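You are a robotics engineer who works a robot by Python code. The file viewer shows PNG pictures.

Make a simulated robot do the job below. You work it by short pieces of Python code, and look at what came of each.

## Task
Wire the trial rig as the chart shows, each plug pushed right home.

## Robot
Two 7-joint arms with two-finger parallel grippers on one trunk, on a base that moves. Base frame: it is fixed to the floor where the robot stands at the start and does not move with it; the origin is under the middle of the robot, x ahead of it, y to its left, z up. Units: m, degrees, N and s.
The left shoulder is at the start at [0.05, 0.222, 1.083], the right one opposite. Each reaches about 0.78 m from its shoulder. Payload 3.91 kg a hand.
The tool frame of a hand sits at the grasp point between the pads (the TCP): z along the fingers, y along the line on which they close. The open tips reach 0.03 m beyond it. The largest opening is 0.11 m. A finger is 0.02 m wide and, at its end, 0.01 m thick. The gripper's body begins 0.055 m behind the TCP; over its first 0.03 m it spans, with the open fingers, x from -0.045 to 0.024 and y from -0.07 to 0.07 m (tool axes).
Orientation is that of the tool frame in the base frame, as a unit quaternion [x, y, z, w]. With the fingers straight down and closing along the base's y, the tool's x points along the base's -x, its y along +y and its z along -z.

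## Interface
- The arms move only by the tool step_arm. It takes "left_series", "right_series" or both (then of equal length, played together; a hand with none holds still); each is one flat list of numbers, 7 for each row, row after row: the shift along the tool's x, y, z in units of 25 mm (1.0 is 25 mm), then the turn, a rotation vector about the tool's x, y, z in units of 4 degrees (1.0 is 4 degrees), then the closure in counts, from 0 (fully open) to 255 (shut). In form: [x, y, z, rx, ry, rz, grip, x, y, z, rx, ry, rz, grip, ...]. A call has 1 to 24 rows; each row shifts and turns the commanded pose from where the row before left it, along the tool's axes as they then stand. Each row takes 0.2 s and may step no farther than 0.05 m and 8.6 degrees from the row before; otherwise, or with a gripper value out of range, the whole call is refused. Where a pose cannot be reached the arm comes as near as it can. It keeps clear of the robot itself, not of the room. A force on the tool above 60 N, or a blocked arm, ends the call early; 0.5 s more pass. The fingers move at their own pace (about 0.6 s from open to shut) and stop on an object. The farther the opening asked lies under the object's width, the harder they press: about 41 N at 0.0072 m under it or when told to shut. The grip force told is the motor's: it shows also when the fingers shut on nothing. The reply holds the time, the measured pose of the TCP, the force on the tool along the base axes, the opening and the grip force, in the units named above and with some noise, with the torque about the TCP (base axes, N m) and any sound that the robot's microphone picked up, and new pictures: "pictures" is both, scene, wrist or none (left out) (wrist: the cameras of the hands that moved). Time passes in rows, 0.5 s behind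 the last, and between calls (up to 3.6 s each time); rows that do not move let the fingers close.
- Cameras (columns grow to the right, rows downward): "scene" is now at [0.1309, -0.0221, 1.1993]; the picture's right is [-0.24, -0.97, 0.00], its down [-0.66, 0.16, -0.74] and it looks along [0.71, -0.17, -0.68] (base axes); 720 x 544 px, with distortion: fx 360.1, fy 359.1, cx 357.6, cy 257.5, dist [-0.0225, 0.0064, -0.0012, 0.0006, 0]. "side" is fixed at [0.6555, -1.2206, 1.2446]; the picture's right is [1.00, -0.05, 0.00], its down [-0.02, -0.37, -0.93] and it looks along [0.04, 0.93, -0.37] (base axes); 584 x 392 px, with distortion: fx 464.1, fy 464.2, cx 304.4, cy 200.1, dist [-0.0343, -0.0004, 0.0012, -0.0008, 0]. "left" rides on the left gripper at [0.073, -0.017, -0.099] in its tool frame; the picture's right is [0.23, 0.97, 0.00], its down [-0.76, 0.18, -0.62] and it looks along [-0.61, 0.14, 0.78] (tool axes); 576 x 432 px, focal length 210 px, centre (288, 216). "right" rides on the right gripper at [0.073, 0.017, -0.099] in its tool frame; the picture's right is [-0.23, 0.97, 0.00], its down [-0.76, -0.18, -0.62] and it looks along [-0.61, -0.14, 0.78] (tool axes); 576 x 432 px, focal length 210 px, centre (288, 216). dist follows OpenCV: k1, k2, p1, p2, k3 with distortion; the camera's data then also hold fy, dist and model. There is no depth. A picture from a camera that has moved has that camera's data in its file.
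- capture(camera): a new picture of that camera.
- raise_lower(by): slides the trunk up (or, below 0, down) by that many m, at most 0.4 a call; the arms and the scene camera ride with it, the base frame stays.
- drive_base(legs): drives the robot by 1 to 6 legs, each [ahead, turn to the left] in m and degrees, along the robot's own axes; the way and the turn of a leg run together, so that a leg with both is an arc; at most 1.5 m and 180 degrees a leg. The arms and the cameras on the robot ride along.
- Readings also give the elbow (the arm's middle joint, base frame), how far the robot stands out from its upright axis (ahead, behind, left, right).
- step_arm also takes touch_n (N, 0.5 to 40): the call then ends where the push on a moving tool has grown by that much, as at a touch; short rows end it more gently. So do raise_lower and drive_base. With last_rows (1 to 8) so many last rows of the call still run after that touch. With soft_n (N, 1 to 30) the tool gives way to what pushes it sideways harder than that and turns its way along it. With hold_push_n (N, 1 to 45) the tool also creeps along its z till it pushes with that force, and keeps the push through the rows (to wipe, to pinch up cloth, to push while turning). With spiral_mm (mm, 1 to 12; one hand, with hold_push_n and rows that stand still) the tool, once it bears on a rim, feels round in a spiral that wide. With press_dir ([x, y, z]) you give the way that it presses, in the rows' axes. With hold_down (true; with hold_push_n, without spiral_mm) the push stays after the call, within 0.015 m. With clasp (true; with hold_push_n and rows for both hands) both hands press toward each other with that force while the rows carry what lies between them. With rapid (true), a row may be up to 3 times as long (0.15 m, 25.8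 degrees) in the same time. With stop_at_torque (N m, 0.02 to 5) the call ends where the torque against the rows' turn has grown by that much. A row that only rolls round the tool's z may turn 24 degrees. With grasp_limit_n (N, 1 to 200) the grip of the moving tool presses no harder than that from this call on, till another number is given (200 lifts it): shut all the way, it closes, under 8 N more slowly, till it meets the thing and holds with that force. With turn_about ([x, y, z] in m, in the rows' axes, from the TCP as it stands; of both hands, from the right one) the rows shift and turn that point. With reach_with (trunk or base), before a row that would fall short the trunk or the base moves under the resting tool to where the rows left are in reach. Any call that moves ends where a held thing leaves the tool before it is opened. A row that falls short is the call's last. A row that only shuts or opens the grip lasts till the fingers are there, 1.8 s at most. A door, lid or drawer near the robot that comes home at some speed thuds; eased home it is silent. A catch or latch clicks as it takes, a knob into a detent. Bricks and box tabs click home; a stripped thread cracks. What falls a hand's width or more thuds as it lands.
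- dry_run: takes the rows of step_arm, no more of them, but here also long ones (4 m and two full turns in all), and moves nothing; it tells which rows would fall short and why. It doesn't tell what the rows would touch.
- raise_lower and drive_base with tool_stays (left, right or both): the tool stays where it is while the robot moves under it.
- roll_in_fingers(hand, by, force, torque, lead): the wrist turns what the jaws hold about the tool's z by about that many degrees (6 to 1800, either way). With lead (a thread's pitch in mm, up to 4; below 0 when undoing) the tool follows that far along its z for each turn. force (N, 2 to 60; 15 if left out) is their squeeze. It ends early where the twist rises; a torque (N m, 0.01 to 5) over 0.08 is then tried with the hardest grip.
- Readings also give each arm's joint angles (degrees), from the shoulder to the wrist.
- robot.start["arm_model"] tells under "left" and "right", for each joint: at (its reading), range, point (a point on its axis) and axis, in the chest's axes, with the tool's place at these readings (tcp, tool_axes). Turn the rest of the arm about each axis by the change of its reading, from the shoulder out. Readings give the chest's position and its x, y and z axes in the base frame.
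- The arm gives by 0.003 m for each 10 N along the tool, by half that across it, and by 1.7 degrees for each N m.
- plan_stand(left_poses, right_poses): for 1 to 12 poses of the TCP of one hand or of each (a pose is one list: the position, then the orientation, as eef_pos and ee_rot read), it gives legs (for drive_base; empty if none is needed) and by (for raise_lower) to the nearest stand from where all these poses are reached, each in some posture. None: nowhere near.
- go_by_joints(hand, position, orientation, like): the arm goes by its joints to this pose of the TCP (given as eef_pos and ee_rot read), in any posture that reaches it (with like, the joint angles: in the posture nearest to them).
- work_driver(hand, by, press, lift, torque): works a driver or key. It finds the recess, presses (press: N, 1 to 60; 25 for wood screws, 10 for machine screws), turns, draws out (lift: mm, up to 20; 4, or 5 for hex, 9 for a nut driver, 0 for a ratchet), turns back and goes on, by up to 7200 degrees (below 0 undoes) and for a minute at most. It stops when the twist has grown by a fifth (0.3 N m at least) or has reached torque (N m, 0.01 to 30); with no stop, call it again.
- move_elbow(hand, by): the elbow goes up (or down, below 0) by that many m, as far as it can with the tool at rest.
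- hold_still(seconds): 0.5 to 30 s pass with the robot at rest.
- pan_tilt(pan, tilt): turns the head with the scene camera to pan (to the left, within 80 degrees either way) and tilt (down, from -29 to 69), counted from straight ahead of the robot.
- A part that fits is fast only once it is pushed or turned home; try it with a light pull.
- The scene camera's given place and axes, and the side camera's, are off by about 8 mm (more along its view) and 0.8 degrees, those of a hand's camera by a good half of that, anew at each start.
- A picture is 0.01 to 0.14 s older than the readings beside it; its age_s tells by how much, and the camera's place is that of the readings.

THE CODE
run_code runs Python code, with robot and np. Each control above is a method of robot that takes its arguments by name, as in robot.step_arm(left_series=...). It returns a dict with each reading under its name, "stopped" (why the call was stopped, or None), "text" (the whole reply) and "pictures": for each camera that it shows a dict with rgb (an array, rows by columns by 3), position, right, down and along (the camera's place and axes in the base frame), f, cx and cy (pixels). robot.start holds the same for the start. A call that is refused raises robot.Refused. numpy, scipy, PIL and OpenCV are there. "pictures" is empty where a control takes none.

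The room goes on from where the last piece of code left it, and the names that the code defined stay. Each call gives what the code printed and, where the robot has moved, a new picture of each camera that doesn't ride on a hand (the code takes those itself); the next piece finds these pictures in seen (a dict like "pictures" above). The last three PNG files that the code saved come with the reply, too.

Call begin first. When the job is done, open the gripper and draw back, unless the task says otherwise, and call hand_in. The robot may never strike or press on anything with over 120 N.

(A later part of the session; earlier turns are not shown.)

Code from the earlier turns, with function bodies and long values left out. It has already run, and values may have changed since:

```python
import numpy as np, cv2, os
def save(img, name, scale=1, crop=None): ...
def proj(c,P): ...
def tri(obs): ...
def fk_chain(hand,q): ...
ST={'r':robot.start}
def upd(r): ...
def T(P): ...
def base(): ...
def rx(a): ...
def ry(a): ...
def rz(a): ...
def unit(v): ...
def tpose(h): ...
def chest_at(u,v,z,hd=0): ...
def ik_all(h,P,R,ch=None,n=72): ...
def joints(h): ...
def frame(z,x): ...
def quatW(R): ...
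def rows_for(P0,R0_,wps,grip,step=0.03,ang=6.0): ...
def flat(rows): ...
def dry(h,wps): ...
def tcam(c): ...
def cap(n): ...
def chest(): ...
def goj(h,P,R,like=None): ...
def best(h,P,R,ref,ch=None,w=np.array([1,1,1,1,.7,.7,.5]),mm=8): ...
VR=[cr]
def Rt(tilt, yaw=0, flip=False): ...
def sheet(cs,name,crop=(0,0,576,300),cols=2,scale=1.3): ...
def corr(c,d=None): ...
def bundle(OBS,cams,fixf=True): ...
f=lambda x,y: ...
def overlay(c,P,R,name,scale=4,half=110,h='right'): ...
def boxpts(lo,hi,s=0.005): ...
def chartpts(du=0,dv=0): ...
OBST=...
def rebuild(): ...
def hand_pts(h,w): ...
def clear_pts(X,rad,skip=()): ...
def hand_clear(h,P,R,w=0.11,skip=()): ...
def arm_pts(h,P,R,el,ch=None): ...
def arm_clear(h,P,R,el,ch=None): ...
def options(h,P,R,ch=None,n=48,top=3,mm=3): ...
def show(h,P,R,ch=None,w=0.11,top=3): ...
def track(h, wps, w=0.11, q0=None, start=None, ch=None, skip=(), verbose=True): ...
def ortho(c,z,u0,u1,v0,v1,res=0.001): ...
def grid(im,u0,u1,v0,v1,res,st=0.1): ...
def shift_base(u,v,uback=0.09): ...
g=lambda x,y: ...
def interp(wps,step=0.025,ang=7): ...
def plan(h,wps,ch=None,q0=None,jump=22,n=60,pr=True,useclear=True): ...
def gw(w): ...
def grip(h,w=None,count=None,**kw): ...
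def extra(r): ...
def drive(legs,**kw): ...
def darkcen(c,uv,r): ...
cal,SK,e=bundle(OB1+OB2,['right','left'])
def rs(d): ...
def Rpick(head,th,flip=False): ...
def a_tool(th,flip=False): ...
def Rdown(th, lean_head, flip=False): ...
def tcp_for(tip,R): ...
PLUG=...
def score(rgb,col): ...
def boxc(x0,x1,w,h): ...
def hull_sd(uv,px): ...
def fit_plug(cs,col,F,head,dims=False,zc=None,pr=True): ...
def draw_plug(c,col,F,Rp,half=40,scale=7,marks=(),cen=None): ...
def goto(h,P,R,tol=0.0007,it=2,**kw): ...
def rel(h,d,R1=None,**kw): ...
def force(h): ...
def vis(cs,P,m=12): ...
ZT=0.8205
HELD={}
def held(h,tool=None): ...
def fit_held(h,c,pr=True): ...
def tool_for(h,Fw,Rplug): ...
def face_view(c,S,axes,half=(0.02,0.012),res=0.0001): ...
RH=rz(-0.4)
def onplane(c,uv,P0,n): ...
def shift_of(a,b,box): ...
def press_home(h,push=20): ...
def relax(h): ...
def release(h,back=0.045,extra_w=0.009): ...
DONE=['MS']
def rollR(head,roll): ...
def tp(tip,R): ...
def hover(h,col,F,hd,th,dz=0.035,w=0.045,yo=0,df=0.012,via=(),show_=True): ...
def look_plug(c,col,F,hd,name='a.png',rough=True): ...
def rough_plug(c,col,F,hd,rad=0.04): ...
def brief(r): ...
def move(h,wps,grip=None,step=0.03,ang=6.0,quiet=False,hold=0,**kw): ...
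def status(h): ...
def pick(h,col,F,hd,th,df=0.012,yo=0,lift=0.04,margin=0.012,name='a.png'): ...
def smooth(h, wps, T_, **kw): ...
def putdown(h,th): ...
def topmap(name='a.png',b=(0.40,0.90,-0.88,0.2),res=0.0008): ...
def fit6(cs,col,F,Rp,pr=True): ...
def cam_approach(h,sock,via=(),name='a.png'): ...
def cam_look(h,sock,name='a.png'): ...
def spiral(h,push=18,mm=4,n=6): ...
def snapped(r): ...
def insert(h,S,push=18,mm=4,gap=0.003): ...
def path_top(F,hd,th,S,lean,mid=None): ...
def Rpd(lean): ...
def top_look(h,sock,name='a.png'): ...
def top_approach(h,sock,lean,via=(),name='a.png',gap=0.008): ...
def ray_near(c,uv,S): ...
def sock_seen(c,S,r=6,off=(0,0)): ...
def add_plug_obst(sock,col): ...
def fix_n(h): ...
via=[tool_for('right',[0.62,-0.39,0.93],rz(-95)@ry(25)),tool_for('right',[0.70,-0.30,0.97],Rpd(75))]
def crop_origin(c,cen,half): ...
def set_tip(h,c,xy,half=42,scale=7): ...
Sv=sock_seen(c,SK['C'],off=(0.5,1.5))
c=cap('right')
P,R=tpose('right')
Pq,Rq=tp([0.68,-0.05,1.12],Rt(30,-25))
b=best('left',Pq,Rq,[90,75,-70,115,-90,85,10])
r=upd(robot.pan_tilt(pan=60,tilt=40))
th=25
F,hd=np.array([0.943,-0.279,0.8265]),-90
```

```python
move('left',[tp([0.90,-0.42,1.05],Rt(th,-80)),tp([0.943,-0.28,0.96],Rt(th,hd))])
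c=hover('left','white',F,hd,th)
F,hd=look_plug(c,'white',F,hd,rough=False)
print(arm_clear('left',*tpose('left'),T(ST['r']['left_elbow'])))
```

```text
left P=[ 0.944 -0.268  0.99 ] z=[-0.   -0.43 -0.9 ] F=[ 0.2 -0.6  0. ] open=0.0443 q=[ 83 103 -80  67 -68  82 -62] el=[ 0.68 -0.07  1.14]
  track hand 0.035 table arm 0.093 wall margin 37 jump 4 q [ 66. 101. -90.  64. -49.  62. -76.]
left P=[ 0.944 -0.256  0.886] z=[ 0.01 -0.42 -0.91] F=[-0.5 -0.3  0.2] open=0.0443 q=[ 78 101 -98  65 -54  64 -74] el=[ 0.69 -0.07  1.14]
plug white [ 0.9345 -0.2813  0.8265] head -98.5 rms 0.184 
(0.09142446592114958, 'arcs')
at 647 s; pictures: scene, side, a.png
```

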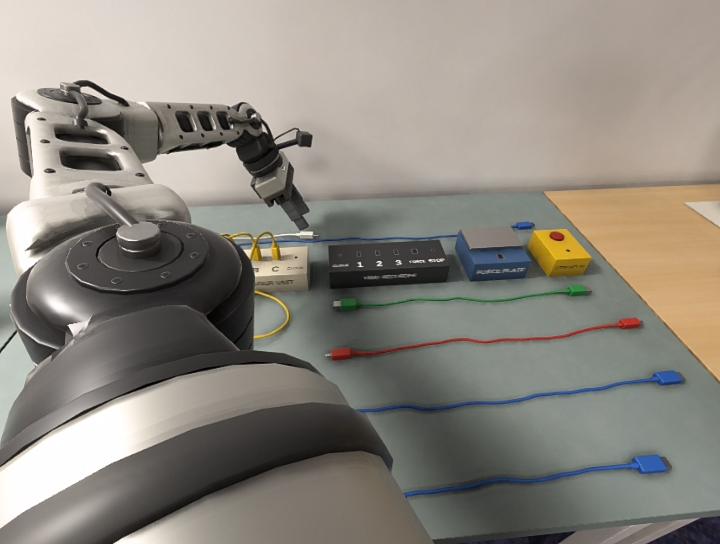

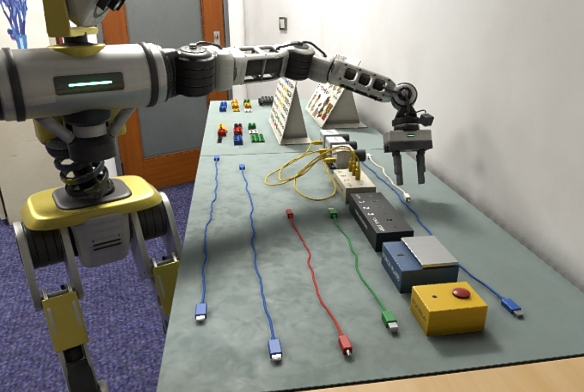

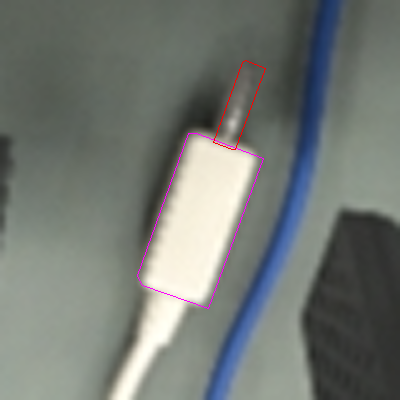

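```python
tip=F-0.012*rz(hd)[:,0];tip[2]=ZT+0.0042+0.018
move('left',[tp(tip,Rt(th,hd))],grip=gw(0.022),step=0.01,hold=2,quiet=True)
c=cap('left');F,hd=fit_plug([c],'white',F,hd)
tip=F-0.012*rz(hd)[:,0];tip[2]=ZT+0.0042+0.005
move('left',[tp(tip,Rt(th,hd))],step=0.002,touch_n=4.5)
P,R=tpose('left');HELD['left']=dict(col='white',F=R.T@(F-P)*[1,0,1],R=Rt(th,0).T)
r=grip('left',count=255)
rel('left',[0.003,0,0.04],step=0.008,hold=2)
c=cap('left');save(draw_plug(c,'white',*held('left'),50,4),'a.png')
assert 0.009<r['left_opening']<0.013
up=[tp([0.955,-0.30,1.0],Rt(40,-85)),tp([0.955,-0.33,1.16],Rt(70,-65))]
track('left',up,w=0.012);move('left',up,step=0.015,ang=4)
```

```text
plug white [ 0.9353 -0.2799  0.8265] head -97.1 rms 0.185 
left P=[ 0.936 -0.255  0.855] z=[-0.05 -0.42 -0.9 ] F=[-0.7  0.8  0.7] open=0.0216 q=[  76   98 -104   61  -46   62  -86] el=[ 0.69 -0.09  1.14]
grip left 0.0109 40.6 [-0.4  0.   1.3]
  track hand 0.046 arcs arm 0.087 wall margin 31 jump 4 q [ 99. 116. -74.  87. -58.  54. -37.]
left P=[ 0.944 -0.306  1.17 ] z=[ 0.4  -0.85 -0.34] F=[ 0.1 -0.5 -0.3] open=0.0109 q=[ 91 117 -70  87 -53  51 -39] el=[ 0.63 -0.01  1.13]
at 656 s; pictures: scene, side, a.png
```

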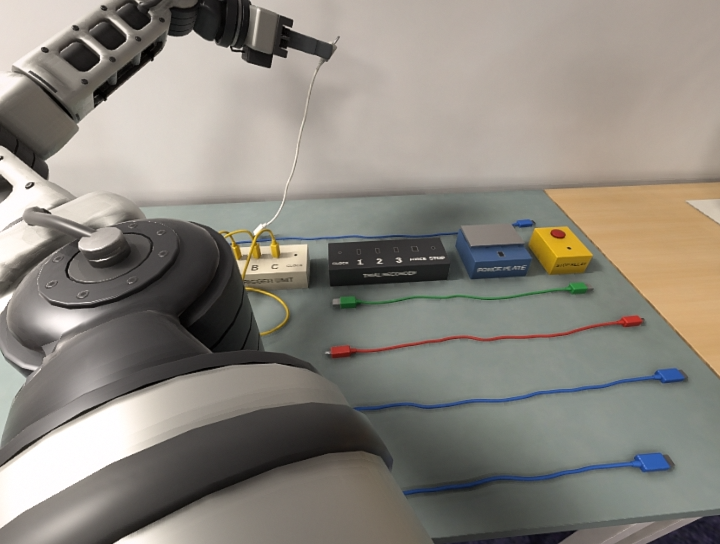

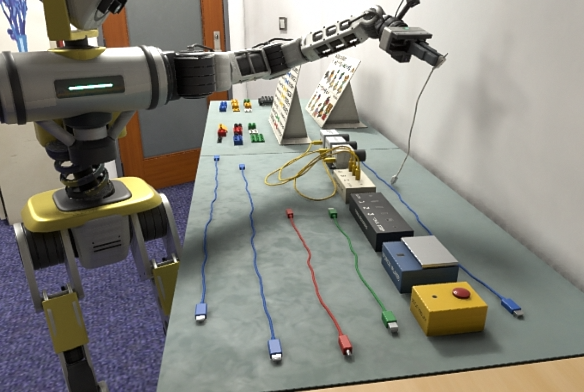

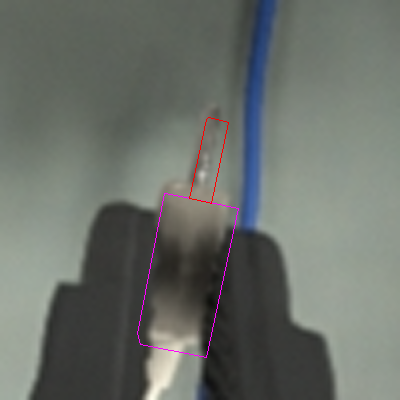

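```python
Rw_=Rt(75,-65)
move('left',[tp([0.955,-0.43,1.185],Rw_),tp([0.955,-0.43,1.212],Rw_)],step=0.005,quiet=True)
upd(robot.hold_still(seconds=1.5))
smooth('left',[tp([0.955,-0.42,1.32],Rw_)],3.6,quiet=True)
w1=[tp([0.80,-0.41,1.32],Rw_),tp([0.70,-0.36,1.30],Rt(70,-65)),tp([0.695,-0.33,1.24],Rt(70,-65))]
w2=[tp([0.693,-0.36,1.19],Rt(65,-70)),tp([0.688,-0.52,1.03],Rt(45,-85)),tp([0.686,-0.69,0.87],Rt(25,-90))]
t_=dry('left',w1+w2);print(t_)
smooth('left',w1[:1],3.6,quiet=True)
if t_.startswith('every'): smooth('left',w1[1:],4.0)
```

```text
every row is in reach
left P=[ 0.684 -0.304  1.252] z=[ 0.4  -0.85 -0.34] F=[1.  0.4 0.1] open=0.0109 q=[112 128 -43 133 -65  75  13] el=[0.58 0.02 1.08]
at 676 s; pictures: scene, side
```

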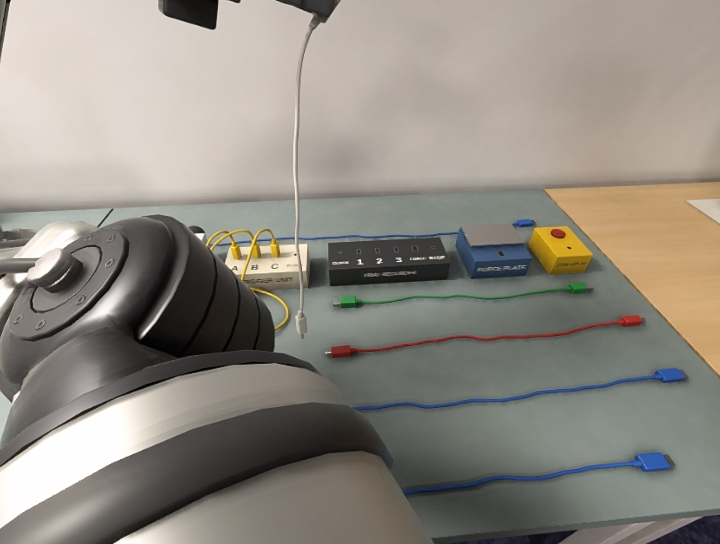

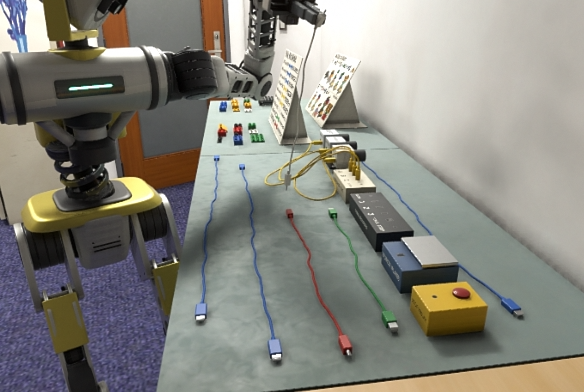

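```python
def white_blob(c,uv,r=45):
    x0,y0=int(uv[0]-r),int(uv[1]-r);return c['rgb'][y0:y0+2*r,x0:x0+2*r]
ims=[]
for i in range(4):
    upd(robot.hold_still(seconds=0.5));s=cap('scene');d=cap('side');ims+=[white_blob(s,(302,320)),white_blob(d,(295,185))]
sheet(ims[0::2]+ims[1::2],'a.png',cols=4,scale=2.5)
```

```text
at 681 s; pictures: scene, side, a.png
```

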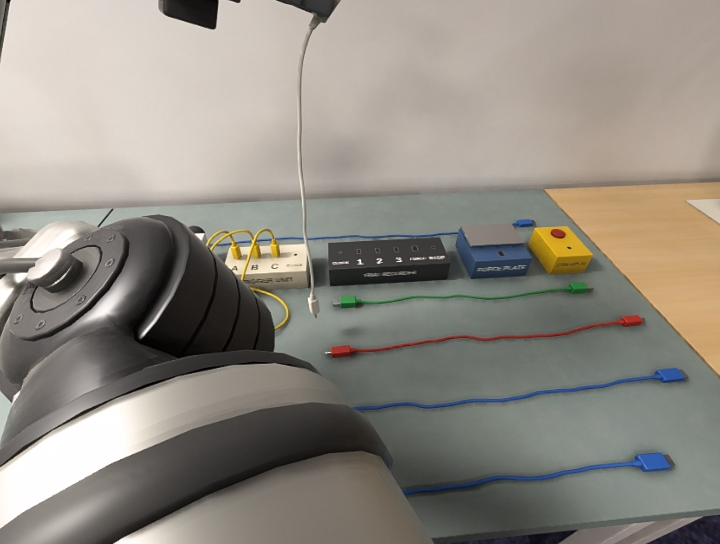

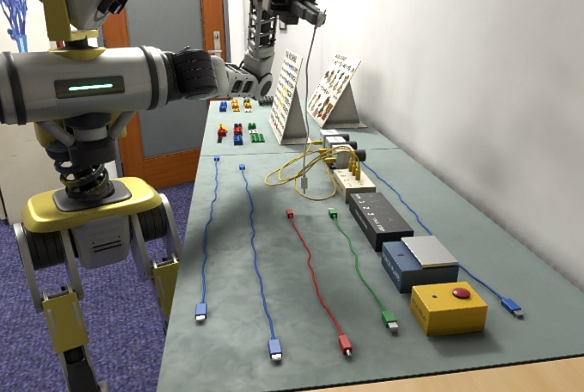

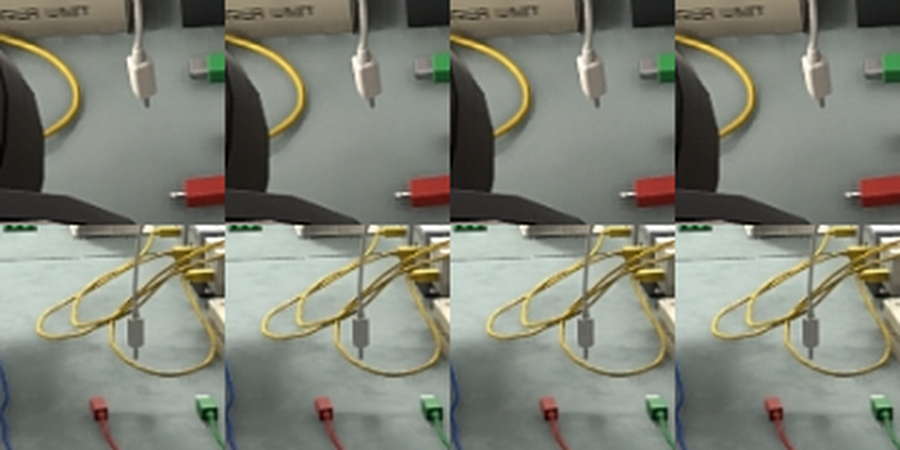

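```python
Ph,_=tri([(corr(s),(316,318)),(d,(304,194))]);print(Ph)
P,R=tpose('left');dd=np.array([0.688,-0.315,0.823])-Ph
smooth('left',[(P+dd,None)],3.6,quiet=True)
P,R=tpose('left');t0=P+0.03*R[:,2];print(t0)
w2=[tp(t0+[-0.003,-0.04,-0.025],Rt(68,-68)),tp([0.695,-0.53,1.03],Rt(45,-85)),tp([0.688,-0.70,0.87],Rt(25,-90))]
move('left',w2,step=0.012,ang=4)
```

```text
[ 0.6724 -0.2915  0.8541]
[ 0.7107 -0.3543  1.2084]
left P=[ 0.685 -0.688  0.897] z=[-0.01 -0.43 -0.91] F=[ 0.1  0.5 -0.7] open=0.0109 q=[ 83  51 -92  88 -99  58  12] el=[ 0.72 -0.32  1.11]
at 694 s; pictures: scene, side
```

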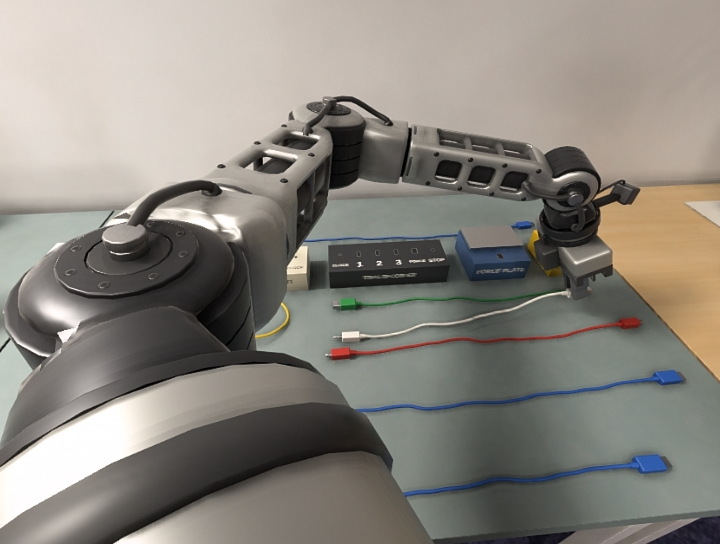

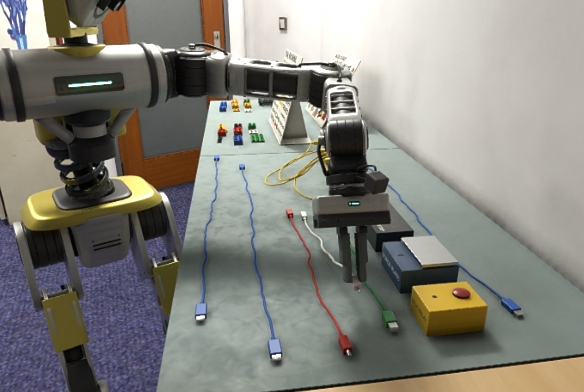

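```python
WR=putdown('left',25);print(WR)
move('left',[tp([0.72,-0.66,1.02],Rt(35,-80))],quiet=True)
drive([[0,-82-base()[1]]])
r=upd(robot.raise_lower(by=1.11-chest()[0][2]));print(chest()[0],status('left'))
th=45;F,hd=np.array([0.931,-0.7515,0.825]),-88
for yo in (0,8,15):
    print(yo,end='');plan('left',[tp([0.90,-0.70,1.0],Rt(th,hd+yo)),tp([0.931,-0.74,0.87],Rt(th,hd+yo)),tp([0.931,-0.74,0.827],Rt(th,hd+yo))]);print(hand_clear('left',*tp([0.931,-0.74,0.829],Rt(th,hd+yo)),w=0.03,skip=('table',)))
```

```text
! stopped in row 7 (left hand): touch []
grip left 0.0246 0.1 [-0.7  0.3 -0.5]
[ 0.6881 -0.7108  0.8258]
drive None [] (array([ 0.2155, -0.2912]), -81.8) [0.565, 0.293, 0.548, 0.57]
[ 0.2144 -0.2911  1.1115] left P=[ 0.582 -0.779  1.01 ] z=[-0.08 -0.57 -0.82] F=[ 0.3 -1.5 -0.3] open=0.0246 q=[  92   65  -82  102 -101   67   24] el=[ 0.72 -0.41  1.12]
0  plan cost 2.6 margin 30 arm (0.08150075446437194, 'fp') start [108.  22. 101.  66. -68. -85.  83.] end [ 79.  35. 111.  34. -50. -69.  88.]
(0.0022157783216283497, 'fp')
8  plan cost 2.2 margin 34 arm (0.07630456219159715, 'fp') start [107.  18.  99.  73. -65. -81.  87.] end [ 80.  28. 109.  46. -46. -67.  90.]
(0.0016757630400511252, 'fp')
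15  plan cost 2.0 margin 36 arm (0.07307313462041407, 'fp') start [105.  13.  97.  78. -62. -78.  92.] end [ 80.  23. 106.  53. -43. -64.  94.]
(0.0018352827318230812, 'fp')
at 704 s; pictures: scene, side
```

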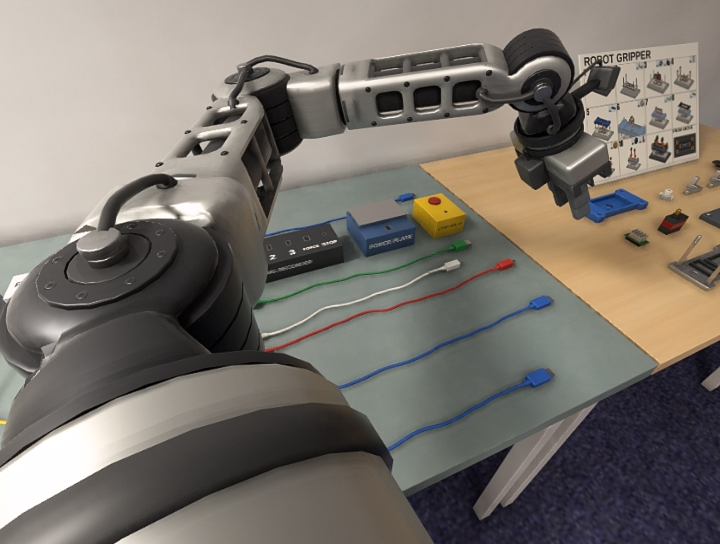

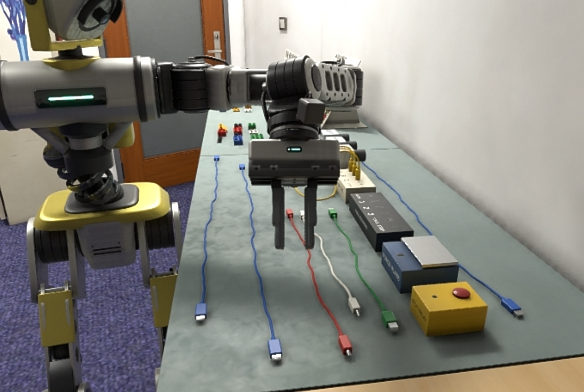

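```python
drive([[0,-88-base()[1]]]);drive([[0.08,0]])
r=upd(robot.pan_tilt(pan=65,tilt=40))
th=30
print(hand_clear('left',*tp([0.931,-0.74,0.826],Rt(th,hd)),w=0.03,skip=('table',)))
c=hover('left','blue',F,hd,th,via=[tp([0.72,-0.78,1.02],Rt(35,-90)),tp([0.925,-0.74,0.98],Rt(th,hd))])
F,hd=look_plug(c,'blue',F,hd,rough=False)
fit_plug([c,VR[0]],'blue',F,hd,dims=True)
b=(0.905,0.955,-0.775,-0.705);save(grid(ortho(c,0.8295,*b,0.0001),*b,0.0001,0.01),'b.png')
```

```text
drive None [] (array([ 0.2156, -0.2882]), -88.1) [0.565, 0.293, 0.547, 0.571]
drive None [] (array([ 0.2135, -0.3683]), -88.4) [0.566, 0.293, 0.547, 0.571]
(0.01698233852383425, 'fp')
  track hand 0.028 sr arm 0.110 wall margin 34 jump 38 q [ 69.  92. -84.  57. -60.  54. -44.]
left P=[ 0.931 -0.724  0.883] z=[ 0.01 -0.5  -0.86] F=[-0.3 -0.2 -0.4] open=0.0446 q=[ 74  91 -88  56 -60  55 -45] el=[ 0.74 -0.42  1.1 ]
plug blue [ 0.9331 -0.7527  0.825 ] head -86.2 rms 0.071 
plug blue [ 0.933  -0.753   0.8251] head -86.4 rms 0.085 [0.0284 0.0163 0.0077 0.8212]
at 712 s; pictures: scene, side, a.png, b.png
```

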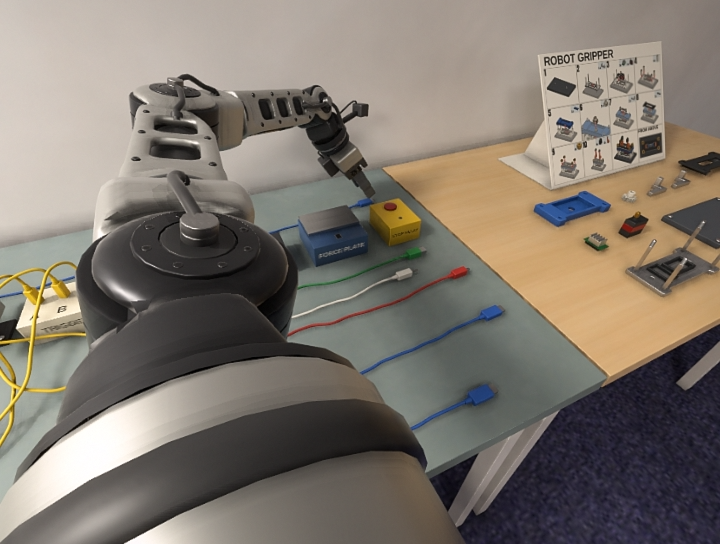

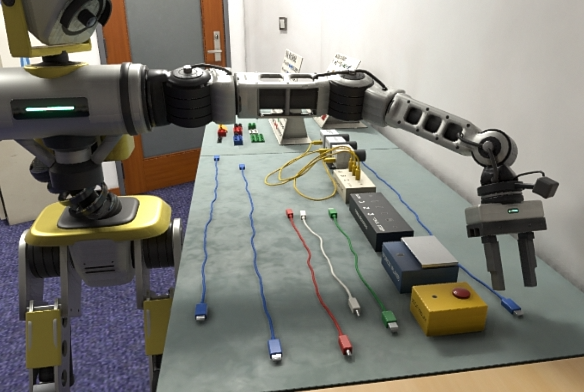

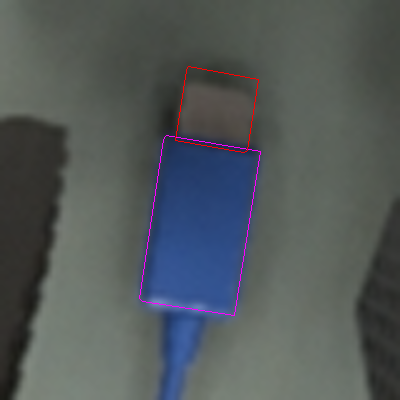

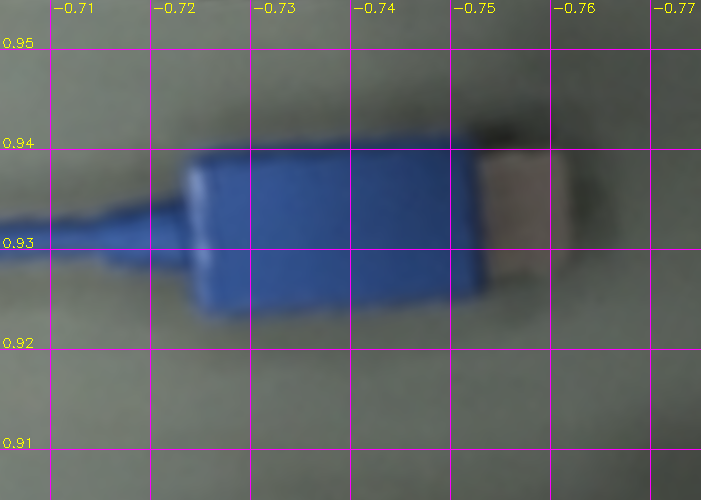

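```python
PLUG['blue'].update(L=0.0285,W=0.016,H=0.008,tl=0.010)
pick('left','blue',F,hd,th,df=0.0135);fix_n('left')
move('left',[tp([0.935,-0.72,1.0],Rt(35,-88)),tp([0.94,-0.66,1.2],Rt(60,-75))],step=0.018)
r=upd(robot.raise_lower(by=1.228-chest()[0][2]));print(chest()[0],status('left'))
up=[tp([0.94,-0.62,1.50],Rt(95,-60)),tp([0.92,-0.60,1.66],Rt(118,-50)),tp([0.91,-0.60,1.76],Rt(122,-50)),tp([0.62,-0.75,1.76],Rt(122,-70))]
track('left',up,w=0.016);print(dry('left',up))
```

```text
! stopped in row 10 (left hand): touch []
  touch at 0.8197 [-0.  -0.2  1.1]
plug blue [ 0.9326 -0.7528  0.8245] head -86.9 rms 0.093 
grip left 0.0157 40.9 [0.  0.1 0.5]
held shift along,side (mm) [ 0.8 -0.7] rms 0.098
  in tool [0.0119 0.0007 0.0391]
  n fix mm 0.3
left P=[ 0.933 -0.634  1.214] z=[ 0.23 -0.84 -0.5 ] F=[-0.9 -0.6 -0.3] open=0.0157 q=[ 94 107 -48  73 -83  77 -21] el=[ 0.73 -0.33  1.12]
[ 0.2177 -0.3708  1.2262] left P=[ 0.935 -0.636  1.33 ] z=[ 0.23 -0.84 -0.5 ] F=[0.2 0.1 0.4] open=0.0157 q=[ 92 107 -47  73 -82  77 -21] el=[ 0.72 -0.33  1.24]
  track hand 0.086 wall arm 0.153 wall margin 12 jump 8 q [  10.  135.   39.   84. -127.   39.   64.]
every row is in reach
at 726 s; pictures: scene, side, a.png
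```

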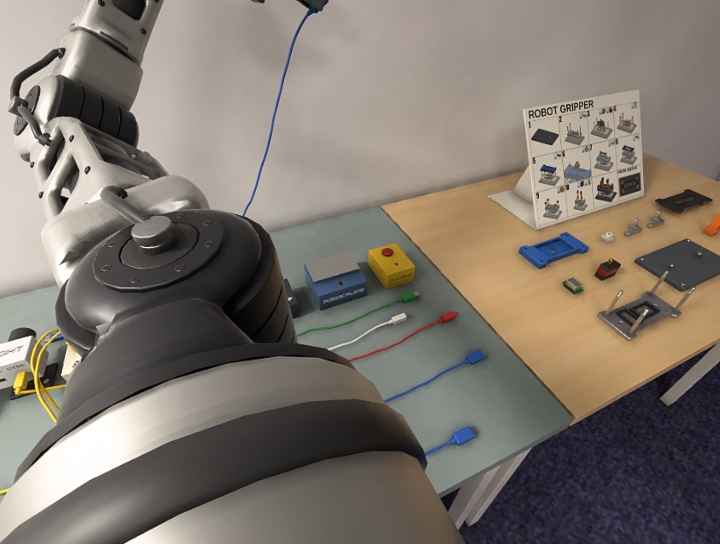

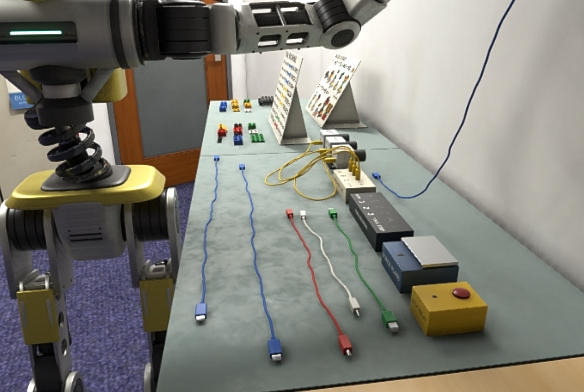

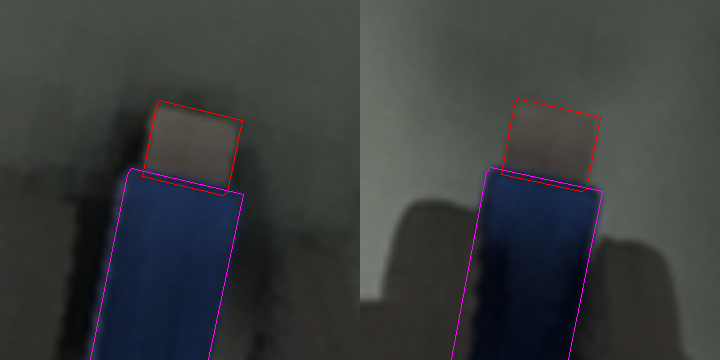

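```python
up=[tp([0.94,-0.60,1.50],Rt(95,-60)),tp([0.925,-0.55,1.64],Rt(118,-45))]
move('left',up,step=0.015,ang=4,quiet=True)
rel('left',[0,0,0.04],step=0.003);upd(robot.hold_still(seconds=2))
smooth('left',[tp([0.91,-0.54,1.785],Rt(125,-45))],4.8)
r=upd(robot.pan_tilt(pan=55,tilt=40))
```

```text
left P=[ 0.893 -0.523  1.768] z=[ 0.58 -0.58  0.58] F=[-0.2  0.2  0.8] open=0.0157 q=[ 26 126  27  49 -93  29  -4] el=[ 0.67 -0.34  1.4 ]
at 742 s; pictures: scene, side
```

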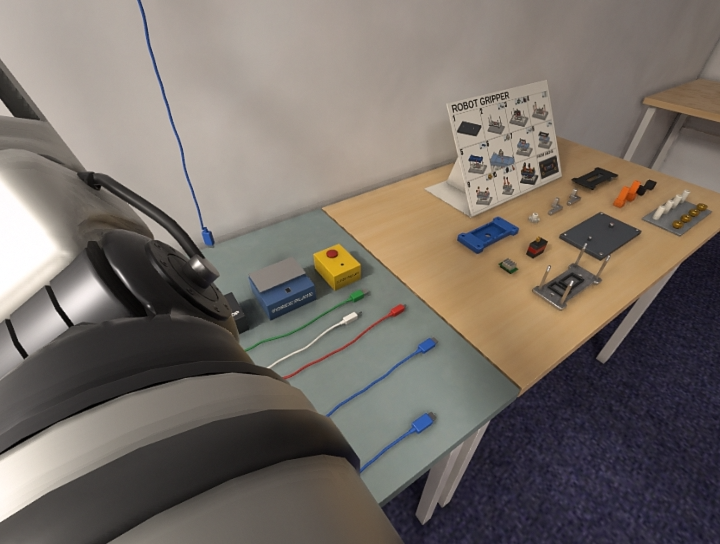

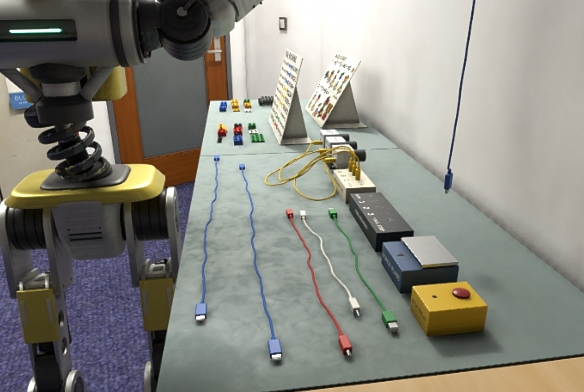

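```python
Rq=Rt(120,-60)
w1=[tp([0.75,-0.58,1.785],Rt(122,-50)),tp([0.615,-0.73,1.77],Rq)]
print(dry('left',w1))
smooth('left',w1[:1],4.4,quiet=True);smooth('left',w1[1:],4.4)
drive([[-0.08,0]],tool_stays='left')
drive([[0,-55-base()[1]]],tool_stays='left')
print(status('left'))
r=upd(robot.pan_tilt(pan=20,tilt=48))
upd(robot.hold_still(seconds=4));None
```

```text
every row is in reach
left P=[ 0.603 -0.708  1.753] z=[ 0.43 -0.75  0.5 ] F=[ 0.1 -0.7 -0.3] open=0.0157 q=[   8  138   45   84 -129   52   60] el=[ 0.63 -0.39  1.46]
drive None [] (array([ 0.2144, -0.2895]), -88.2) [0.465, 0.293, 0.46, 0.571]
drive None ['cut short: leg 1'] (array([ 0.2152, -0.2912]), -79.3) [0.516, 0.293, 0.442, 0.571]
left P=[ 0.604 -0.706  1.754] z=[ 0.44 -0.75  0.5 ] F=[-0.9  0.  -0.4] open=0.0157 q=[ -19  147   64   67 -139   46   65] el=[ 0.6  -0.36  1.47]
at 765 s; pictures: scene, side
```

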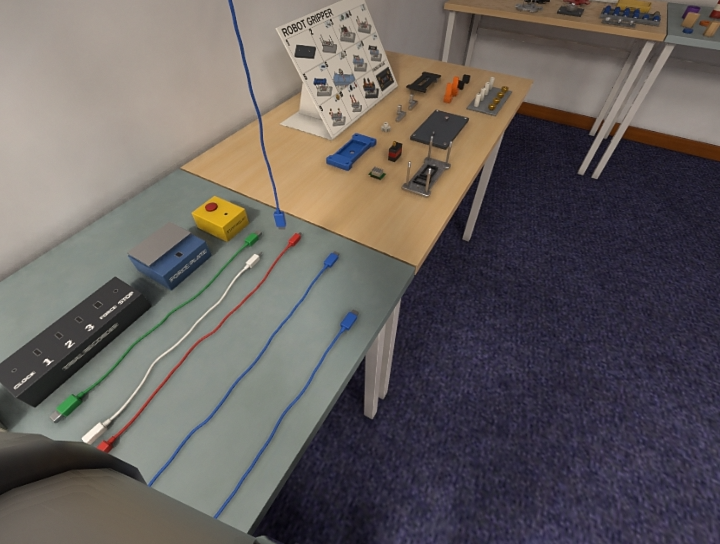

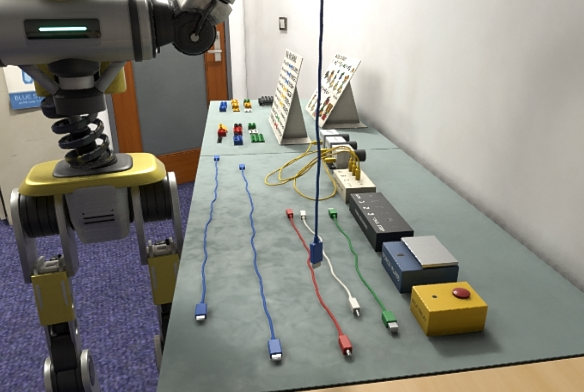

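```python
s=cap('scene');d=cap('side');Ph,e_=tri([(corr(s),(282,228)),(d,(317,266))]);print(Ph,e_)
P,R=tpose('left');dd=np.array([0.597,-0.745,0.823])-Ph;t0=P+dd+0.03*R[:,2];print(t0)
w=[(P+dd,R),tp(t0+[0,0.04,-0.035],Rt(115,-60)),tp([0.62,-0.58,1.50],Rt(95,-50))]
track('left',w,w=0.016);t_=dry('left',w);print(t_)
if t_.startswith('every'):
    smooth('left',w[:1],3.6,quiet=True)
    move('left',w[1:],step=0.012,ang=4)
```

```text
[ 0.6203 -0.7318  0.9181] [0.0008511307210670202, 0.0008511307210670325]
[ 0.5944 -0.7421  1.6735]
  track hand 0.432 wall arm 0.331 wall margin 2 jump 6 q [  13.  121.   46.  131. -120.   88.   76.]
every row is in reach
left P=[ 0.6   -0.558  1.496] z=[ 0.64 -0.76  0.09] F=[ 0.2  0.2 -0.7] open=0.0157 q=[   0  116   61  132 -124   95   72] el=[ 0.7  -0.26  1.38]
at 774 s; pictures: scene, side
```

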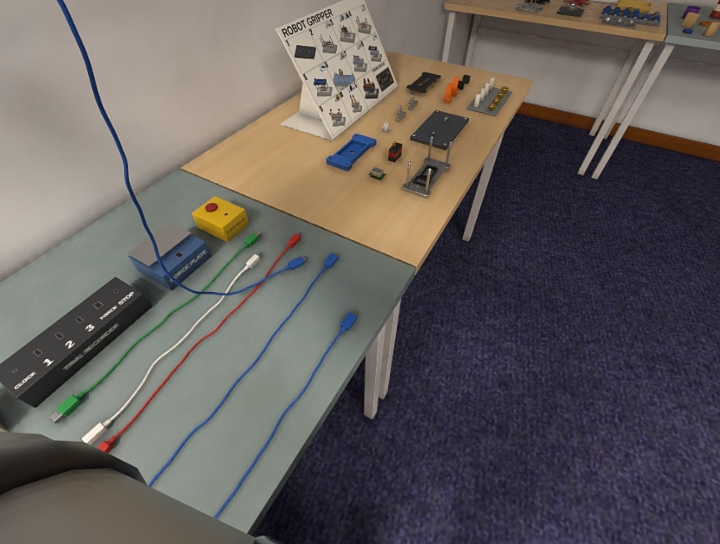

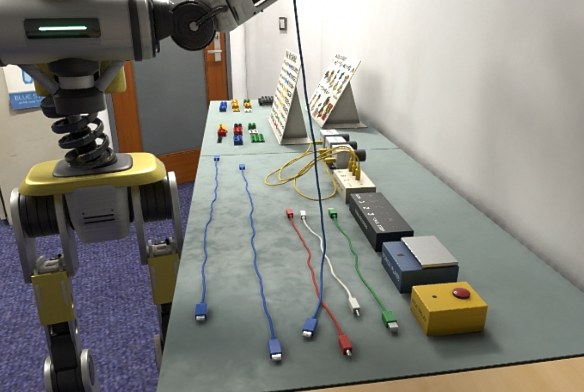

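```python
r=upd(robot.move_elbow(hand='left',by=-0.22));print(brief(r),status('left'))
drive([[0,-40-base()[1]]],tool_stays='left');print(status('left'))
r=upd(robot.pan_tilt(pan=20,tilt=48))
```

```text
(None, ['left hand out of reach, approached as far as the arm can: row 1']) left P=[ 0.6   -0.559  1.496] z=[ 0.64 -0.76  0.09] F=[ 0.4 -0.7  0.2] open=0.0157 q=[ -52  116  120  131 -137  113   57] el=[ 0.72 -0.36  1.33]
drive None ['cut short: leg 1'] (array([ 0.2168, -0.2903]), -46.9) [0.489, 0.293, 0.439, 0.57]
left P=[ 0.601 -0.559  1.497] z=[ 0.64 -0.76  0.08] F=[ 0.3 -0.3 -0.8] open=0.0157 q=[ -62  146  114  114 -144   89   68] el=[ 0.67 -0.24  1.36]
at 782 s; pictures: scene, side
```

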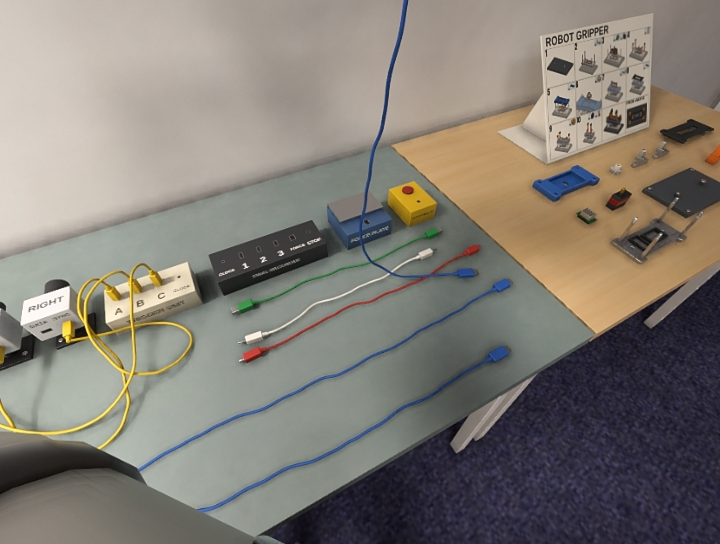

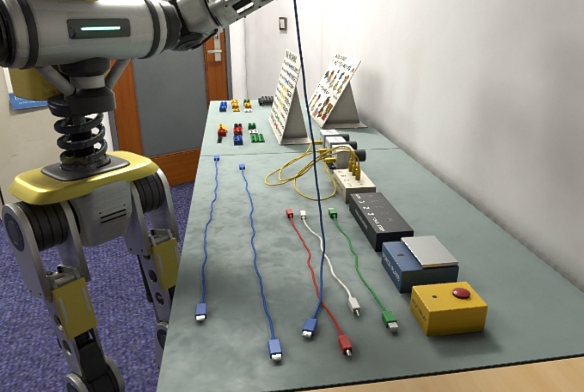

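```python
drive([[0,-80-base()[1]]],tool_stays='left');print(status('left'))
for P_,R_ in (tpose('left'),tp([0.64,-0.58,1.42],Rt(75,-70))):
    so=ik_all('left',P_,R_,n=36)
    for s_ in so:
        if s_[0][5]>0: print(s_[0].round(0),s_[1].round(2))
    print()
```

```text
drive None [] (array([ 0.2152, -0.2918]), -79.8) [0.364, 0.293, 0.55, 0.57]
left P=[ 0.602 -0.553  1.497] z=[ 0.65 -0.75  0.09] F=[ 0.   0.  -0.3] open=0.0157 q=[ -50  116  118  131 -137  113   56] el=[ 0.72 -0.36  1.33]
[ 141.   66.  -73.  131. -133.  110.   60.] [ 0.72 -0.33  1.34]
[ 163.   67.  -98.  131. -128.  103.   66.] [ 0.71 -0.29  1.36]
[ 96. -22.  16. 131. 128. 104. -44.] [ 0.39 -0.59  1.27]
[ 94. -13.  10. 131. 134. 111. -38.] [ 0.43 -0.6   1.26]
[ -39.  114.  107.  131. -133.  110.   60.] [ 0.72 -0.33  1.34]
[ -17.  113.   82.  131. -128.  103.   66.] [ 0.71 -0.29  1.36]
[   3.  116.   59.  131. -123.   95.   71.] [ 0.7  -0.26  1.37]
[  18.  122.   42.  131. -119.   87.   76.] [ 0.68 -0.22  1.39]
[  27.  129.   30.  131. -115.   79.   80.] [ 0.65 -0.19  1.41]
[  32.  137.   22.  131. -113.   71.   84.] [ 0.62 -0.16  1.43]
[  36.  146.   15.  131. -110.   62.   88.] [ 0.58 -0.14  1.44]

[  87.   66.   -8.  128. -114.  114.   40.] [ 0.73 -0.38  1.24]
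[  93.   74.  -18.  128. -109.  106.   43.] [ 0.74 -0.33  1.25]
[ 116.   82.  -45.  128. -104.   97.   46.] [ 0.74 -0.29  1.26]
[ -64.   98.  135.  128. -104.   97.   46.] [ 0.74 -0.29  1.26]
[  10.   97.   57.  128. -100.   88.   48.] [ 0.73 -0.25  1.28]
[ 41. 104.  21. 128. -96.  79.  49.] [ 0.72 -0.21  1.3 ]
[ 49. 113.   9. 128. -92.  70.  49.] [ 0.7  -0.18  1.32]
[ 51. 121.   3. 128. -88.  61.  49.] [ 0.67 -0.15  1.34]
[ 51. 130.  -2. 128. -83.  52.  49.] [ 0.64 -0.13  1.36]
[ 50. 139.  -6. 128. -78.  43.  46.] [ 0.61 -0.11  1.39]
at 787 s; pictures: scene, side
```

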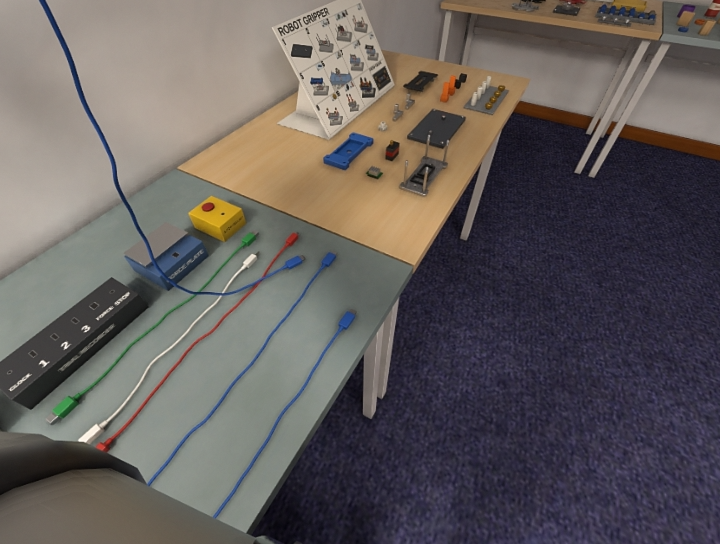

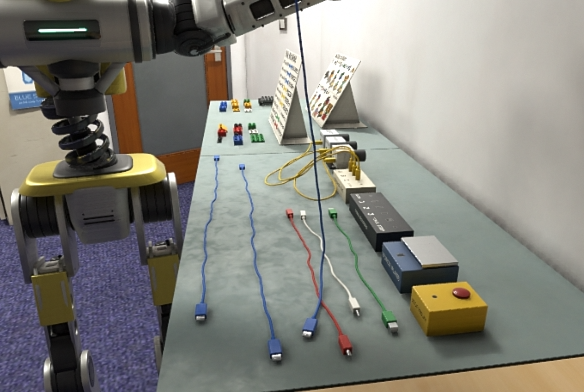

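```python
q0=joints('left');q1=np.array([93,74,-18,128,-109,106,43.]);cp,cR=chest()
pts=np.array([cp+cR@fk_chain('left',q0+(q1-q0)*t)[0] for t in np.linspace(0,1,7)]);print(pts.round(3))
assert np.abs(pts-pts[0]).max()<0.13
goj('left',*tp([0.64,-0.58,1.42],Rt(75,-70)),q1)
drive([[0,-40-base()[1]]],tool_stays='left');print(status('left'))
w=[tp([0.61,-0.45,1.29],Rt(60,-60))];print(dry('left',w))
r=upd(robot.pan_tilt(pan=20,tilt=48))
```

```text
[[ 0.602 -0.555  1.495]
 [ 0.64  -0.517  1.499]
 [ 0.683 -0.485  1.482]
 [ 0.713 -0.474  1.451]
 [ 0.715 -0.49   1.424]
 [ 0.686 -0.523  1.417]
 [ 0.631 -0.553  1.43 ]]
goj None [] left P=[ 0.63  -0.553  1.428] z=[ 0.33 -0.91 -0.26] F=[-0.  -0.1  0.3] open=0.0157 q=[  90   74  -16  129 -109  106   43] el=[ 0.74 -0.33  1.25]
drive None [] (array([ 0.2173, -0.2866]), -40.8) [0.523, 0.293, 0.419, 0.57]
left P=[ 0.626 -0.559  1.427] z=[ 0.32 -0.91 -0.26] F=[0.4 0.3 0.4] open=0.0157 q=[  94   28  -40  108 -124   83   38] el=[ 0.68 -0.23  1.26]
every row is in reach
at 800 s; pictures: scene, side
```

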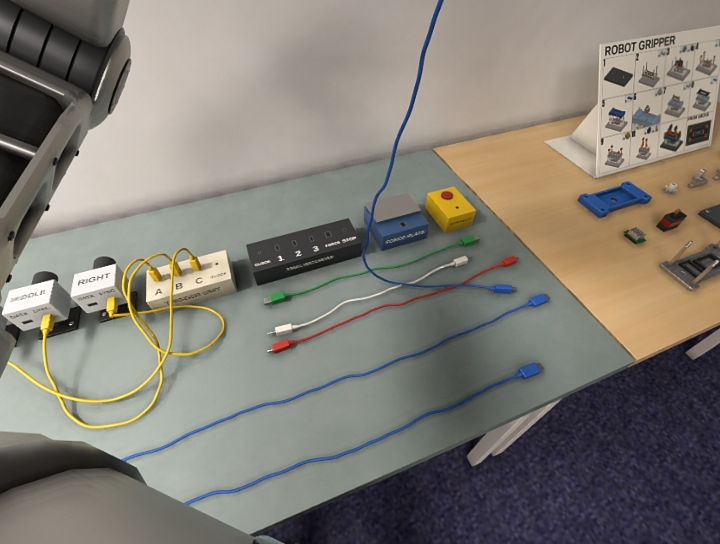

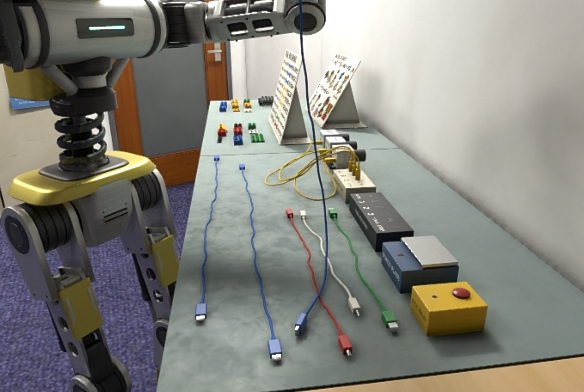

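```python
w=[tp([0.585,-0.46,1.35],Rt(65,-65))];print(dry('left',w))
move('left',w,step=0.012,ang=4)
drive([[0,-base()[1]]],tool_stays='left');print(status('left'))
r=upd(robot.pan_tilt(pan=0,tilt=52))
w=[tp([0.575,-0.30,1.15],Rt(40,-50)),tp([0.60,-0.15,0.99],Rt(30,-15))];track('left',w,w=0.016);t_=dry('left',w);print(t_)
if t_.startswith('every'): move('left',w,step=0.015,ang=4)
```

```text
every row is in reach
left P=[ 0.576 -0.436  1.364] z=[ 0.38 -0.82 -0.42] F=[-0.1 -0.2 -0.8] open=0.0157 q=[  96   44  -36  134 -106   99   57] el=[ 0.69 -0.15  1.27]
drive None [] (array([ 0.2165, -0.2893]), 0.40000000000000036) [0.405, 0.293, 0.301, 0.571]
left P=[ 0.575 -0.433  1.363] z=[ 0.39 -0.82 -0.42] F=[ 0.2 -1.  -0.6] open=0.0157 q=[  95    6  -51  107 -112   73   36] el=[ 0.56 -0.05  1.27]
  track hand 0.152 arcs arm 0.210 table margin 3 jump 3 q [  46.   48.  -57.  139. -137.   94.   58.]
every row is in reach
left P=[ 0.587 -0.145  1.017] z=[ 0.48 -0.13 -0.87] F=[0.  0.3 0.3] open=0.0157 q=[  59   52  -70  139 -133   88   65] el=[0.43 0.16 1.14]
at 819 s; pictures: scene, side
```

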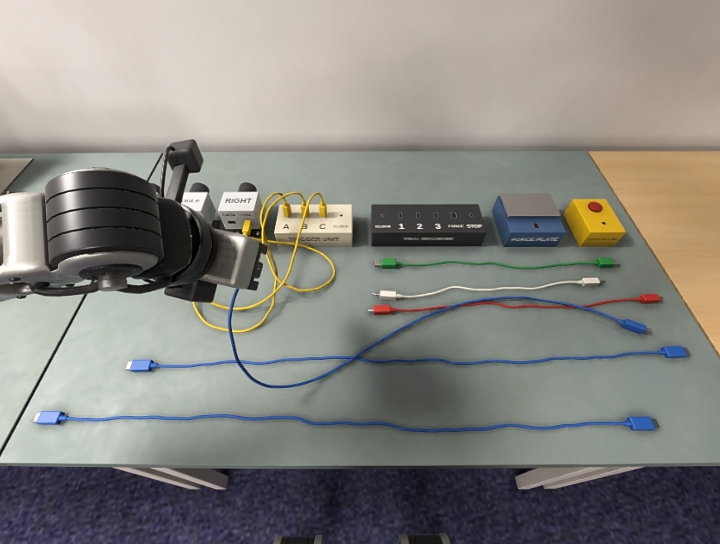

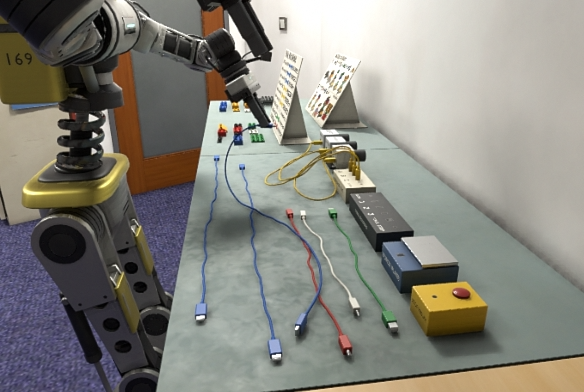

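```python
w=[tool_for('left',[0.63,0.0,0.96],rz(15))];track('left',w,w=0.016);move('left',w,step=0.015,quiet=True)
Sz=cam_approach('left','RD',[tool_for('left',[0.70,-0.045,0.93],RH)])
```

```text
track hand 0.137 table arm 0.251 table margin 5 jump 3 q [  40.   70.  -55.  135. -138.   84.   75.]
  track hand 0.009 pRSY arm 0.208 table margin 11 jump 5 q [  57.   49.  -77.   97. -137.   62.   55.]
left P=[ 0.744 -0.051  0.902] z=[ 0.5   0.   -0.87] F=[-0.5  0.7 -0.5] open=0.0157 q=[  54   48  -72   97 -138   63   53] el=[0.44 0.15 1.11]
held shift along,side (mm) [-1.4  0.4] rms 0.085
socket [ 0.787  -0.0547  0.8735] nominal [ 0.7916 -0.0532  0.8735] tip [ 0.7827 -0.0511  0.8735] axis [ 1.    -0.001  0.001]
at 824 s; pictures: scene, side, a.png
```

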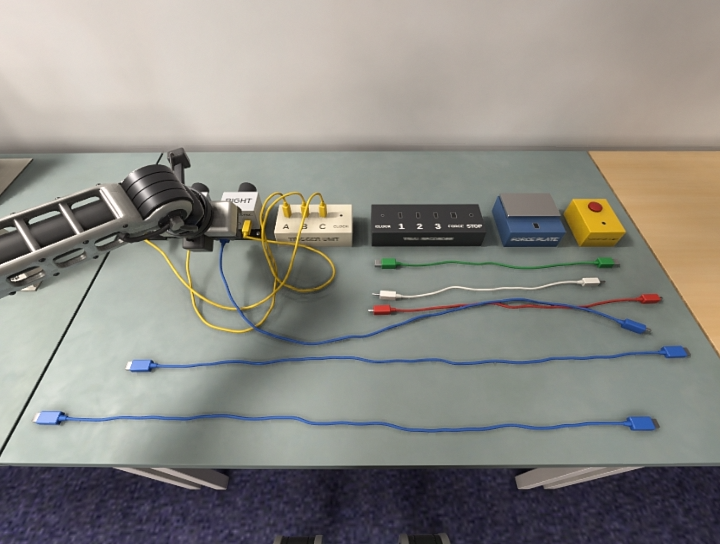

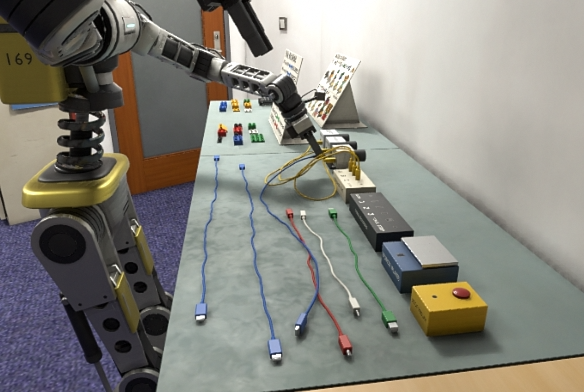

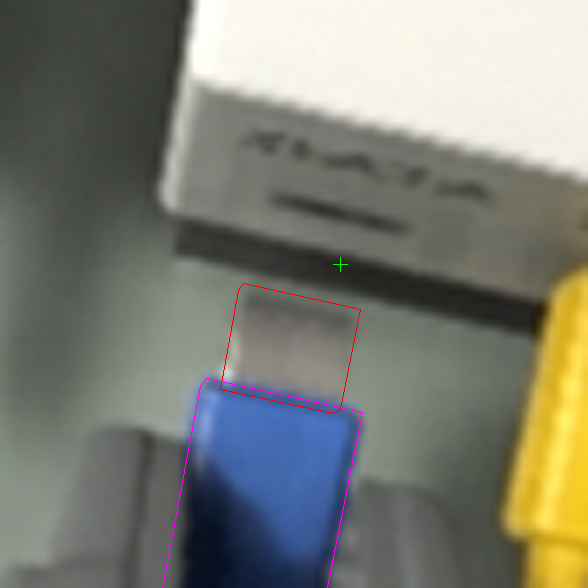

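```python
def crop_uv(h,c,xy,half=42,scale=7):
    Fw,Rw=held(h,c['tool']);return crop_origin(c,Fw+Rw[:,0]*0.01,half)+np.array(xy)/scale
c=cap('left')
Sz=onplane(c,crop_uv('left',c,(340,214)),np.array([0,0,0.8738]),np.array([0,0,1.]));print(Sz)
r=insert('left',Sz,push=20,mm=3.5)
c=cap('left');save(draw_plug(c,'blue',*held('left'),35,7),'a.png')
```

```text
[ 0.7918 -0.0535  0.8738]
spiral ('stopped in row 6 (left hand): it sank and bears again, or is held from two sides', ['the left tool went since the first touch: [0.0084, 0.0006, 0.0023]', 'heard: snap']) | face [ 0.792  -0.0549  0.8729] F [-4.4  1.2  3. ] open 0.0157
  body face short of the socket face by -0.2 mm
at 829 s; pictures: scene, side, a.png
```

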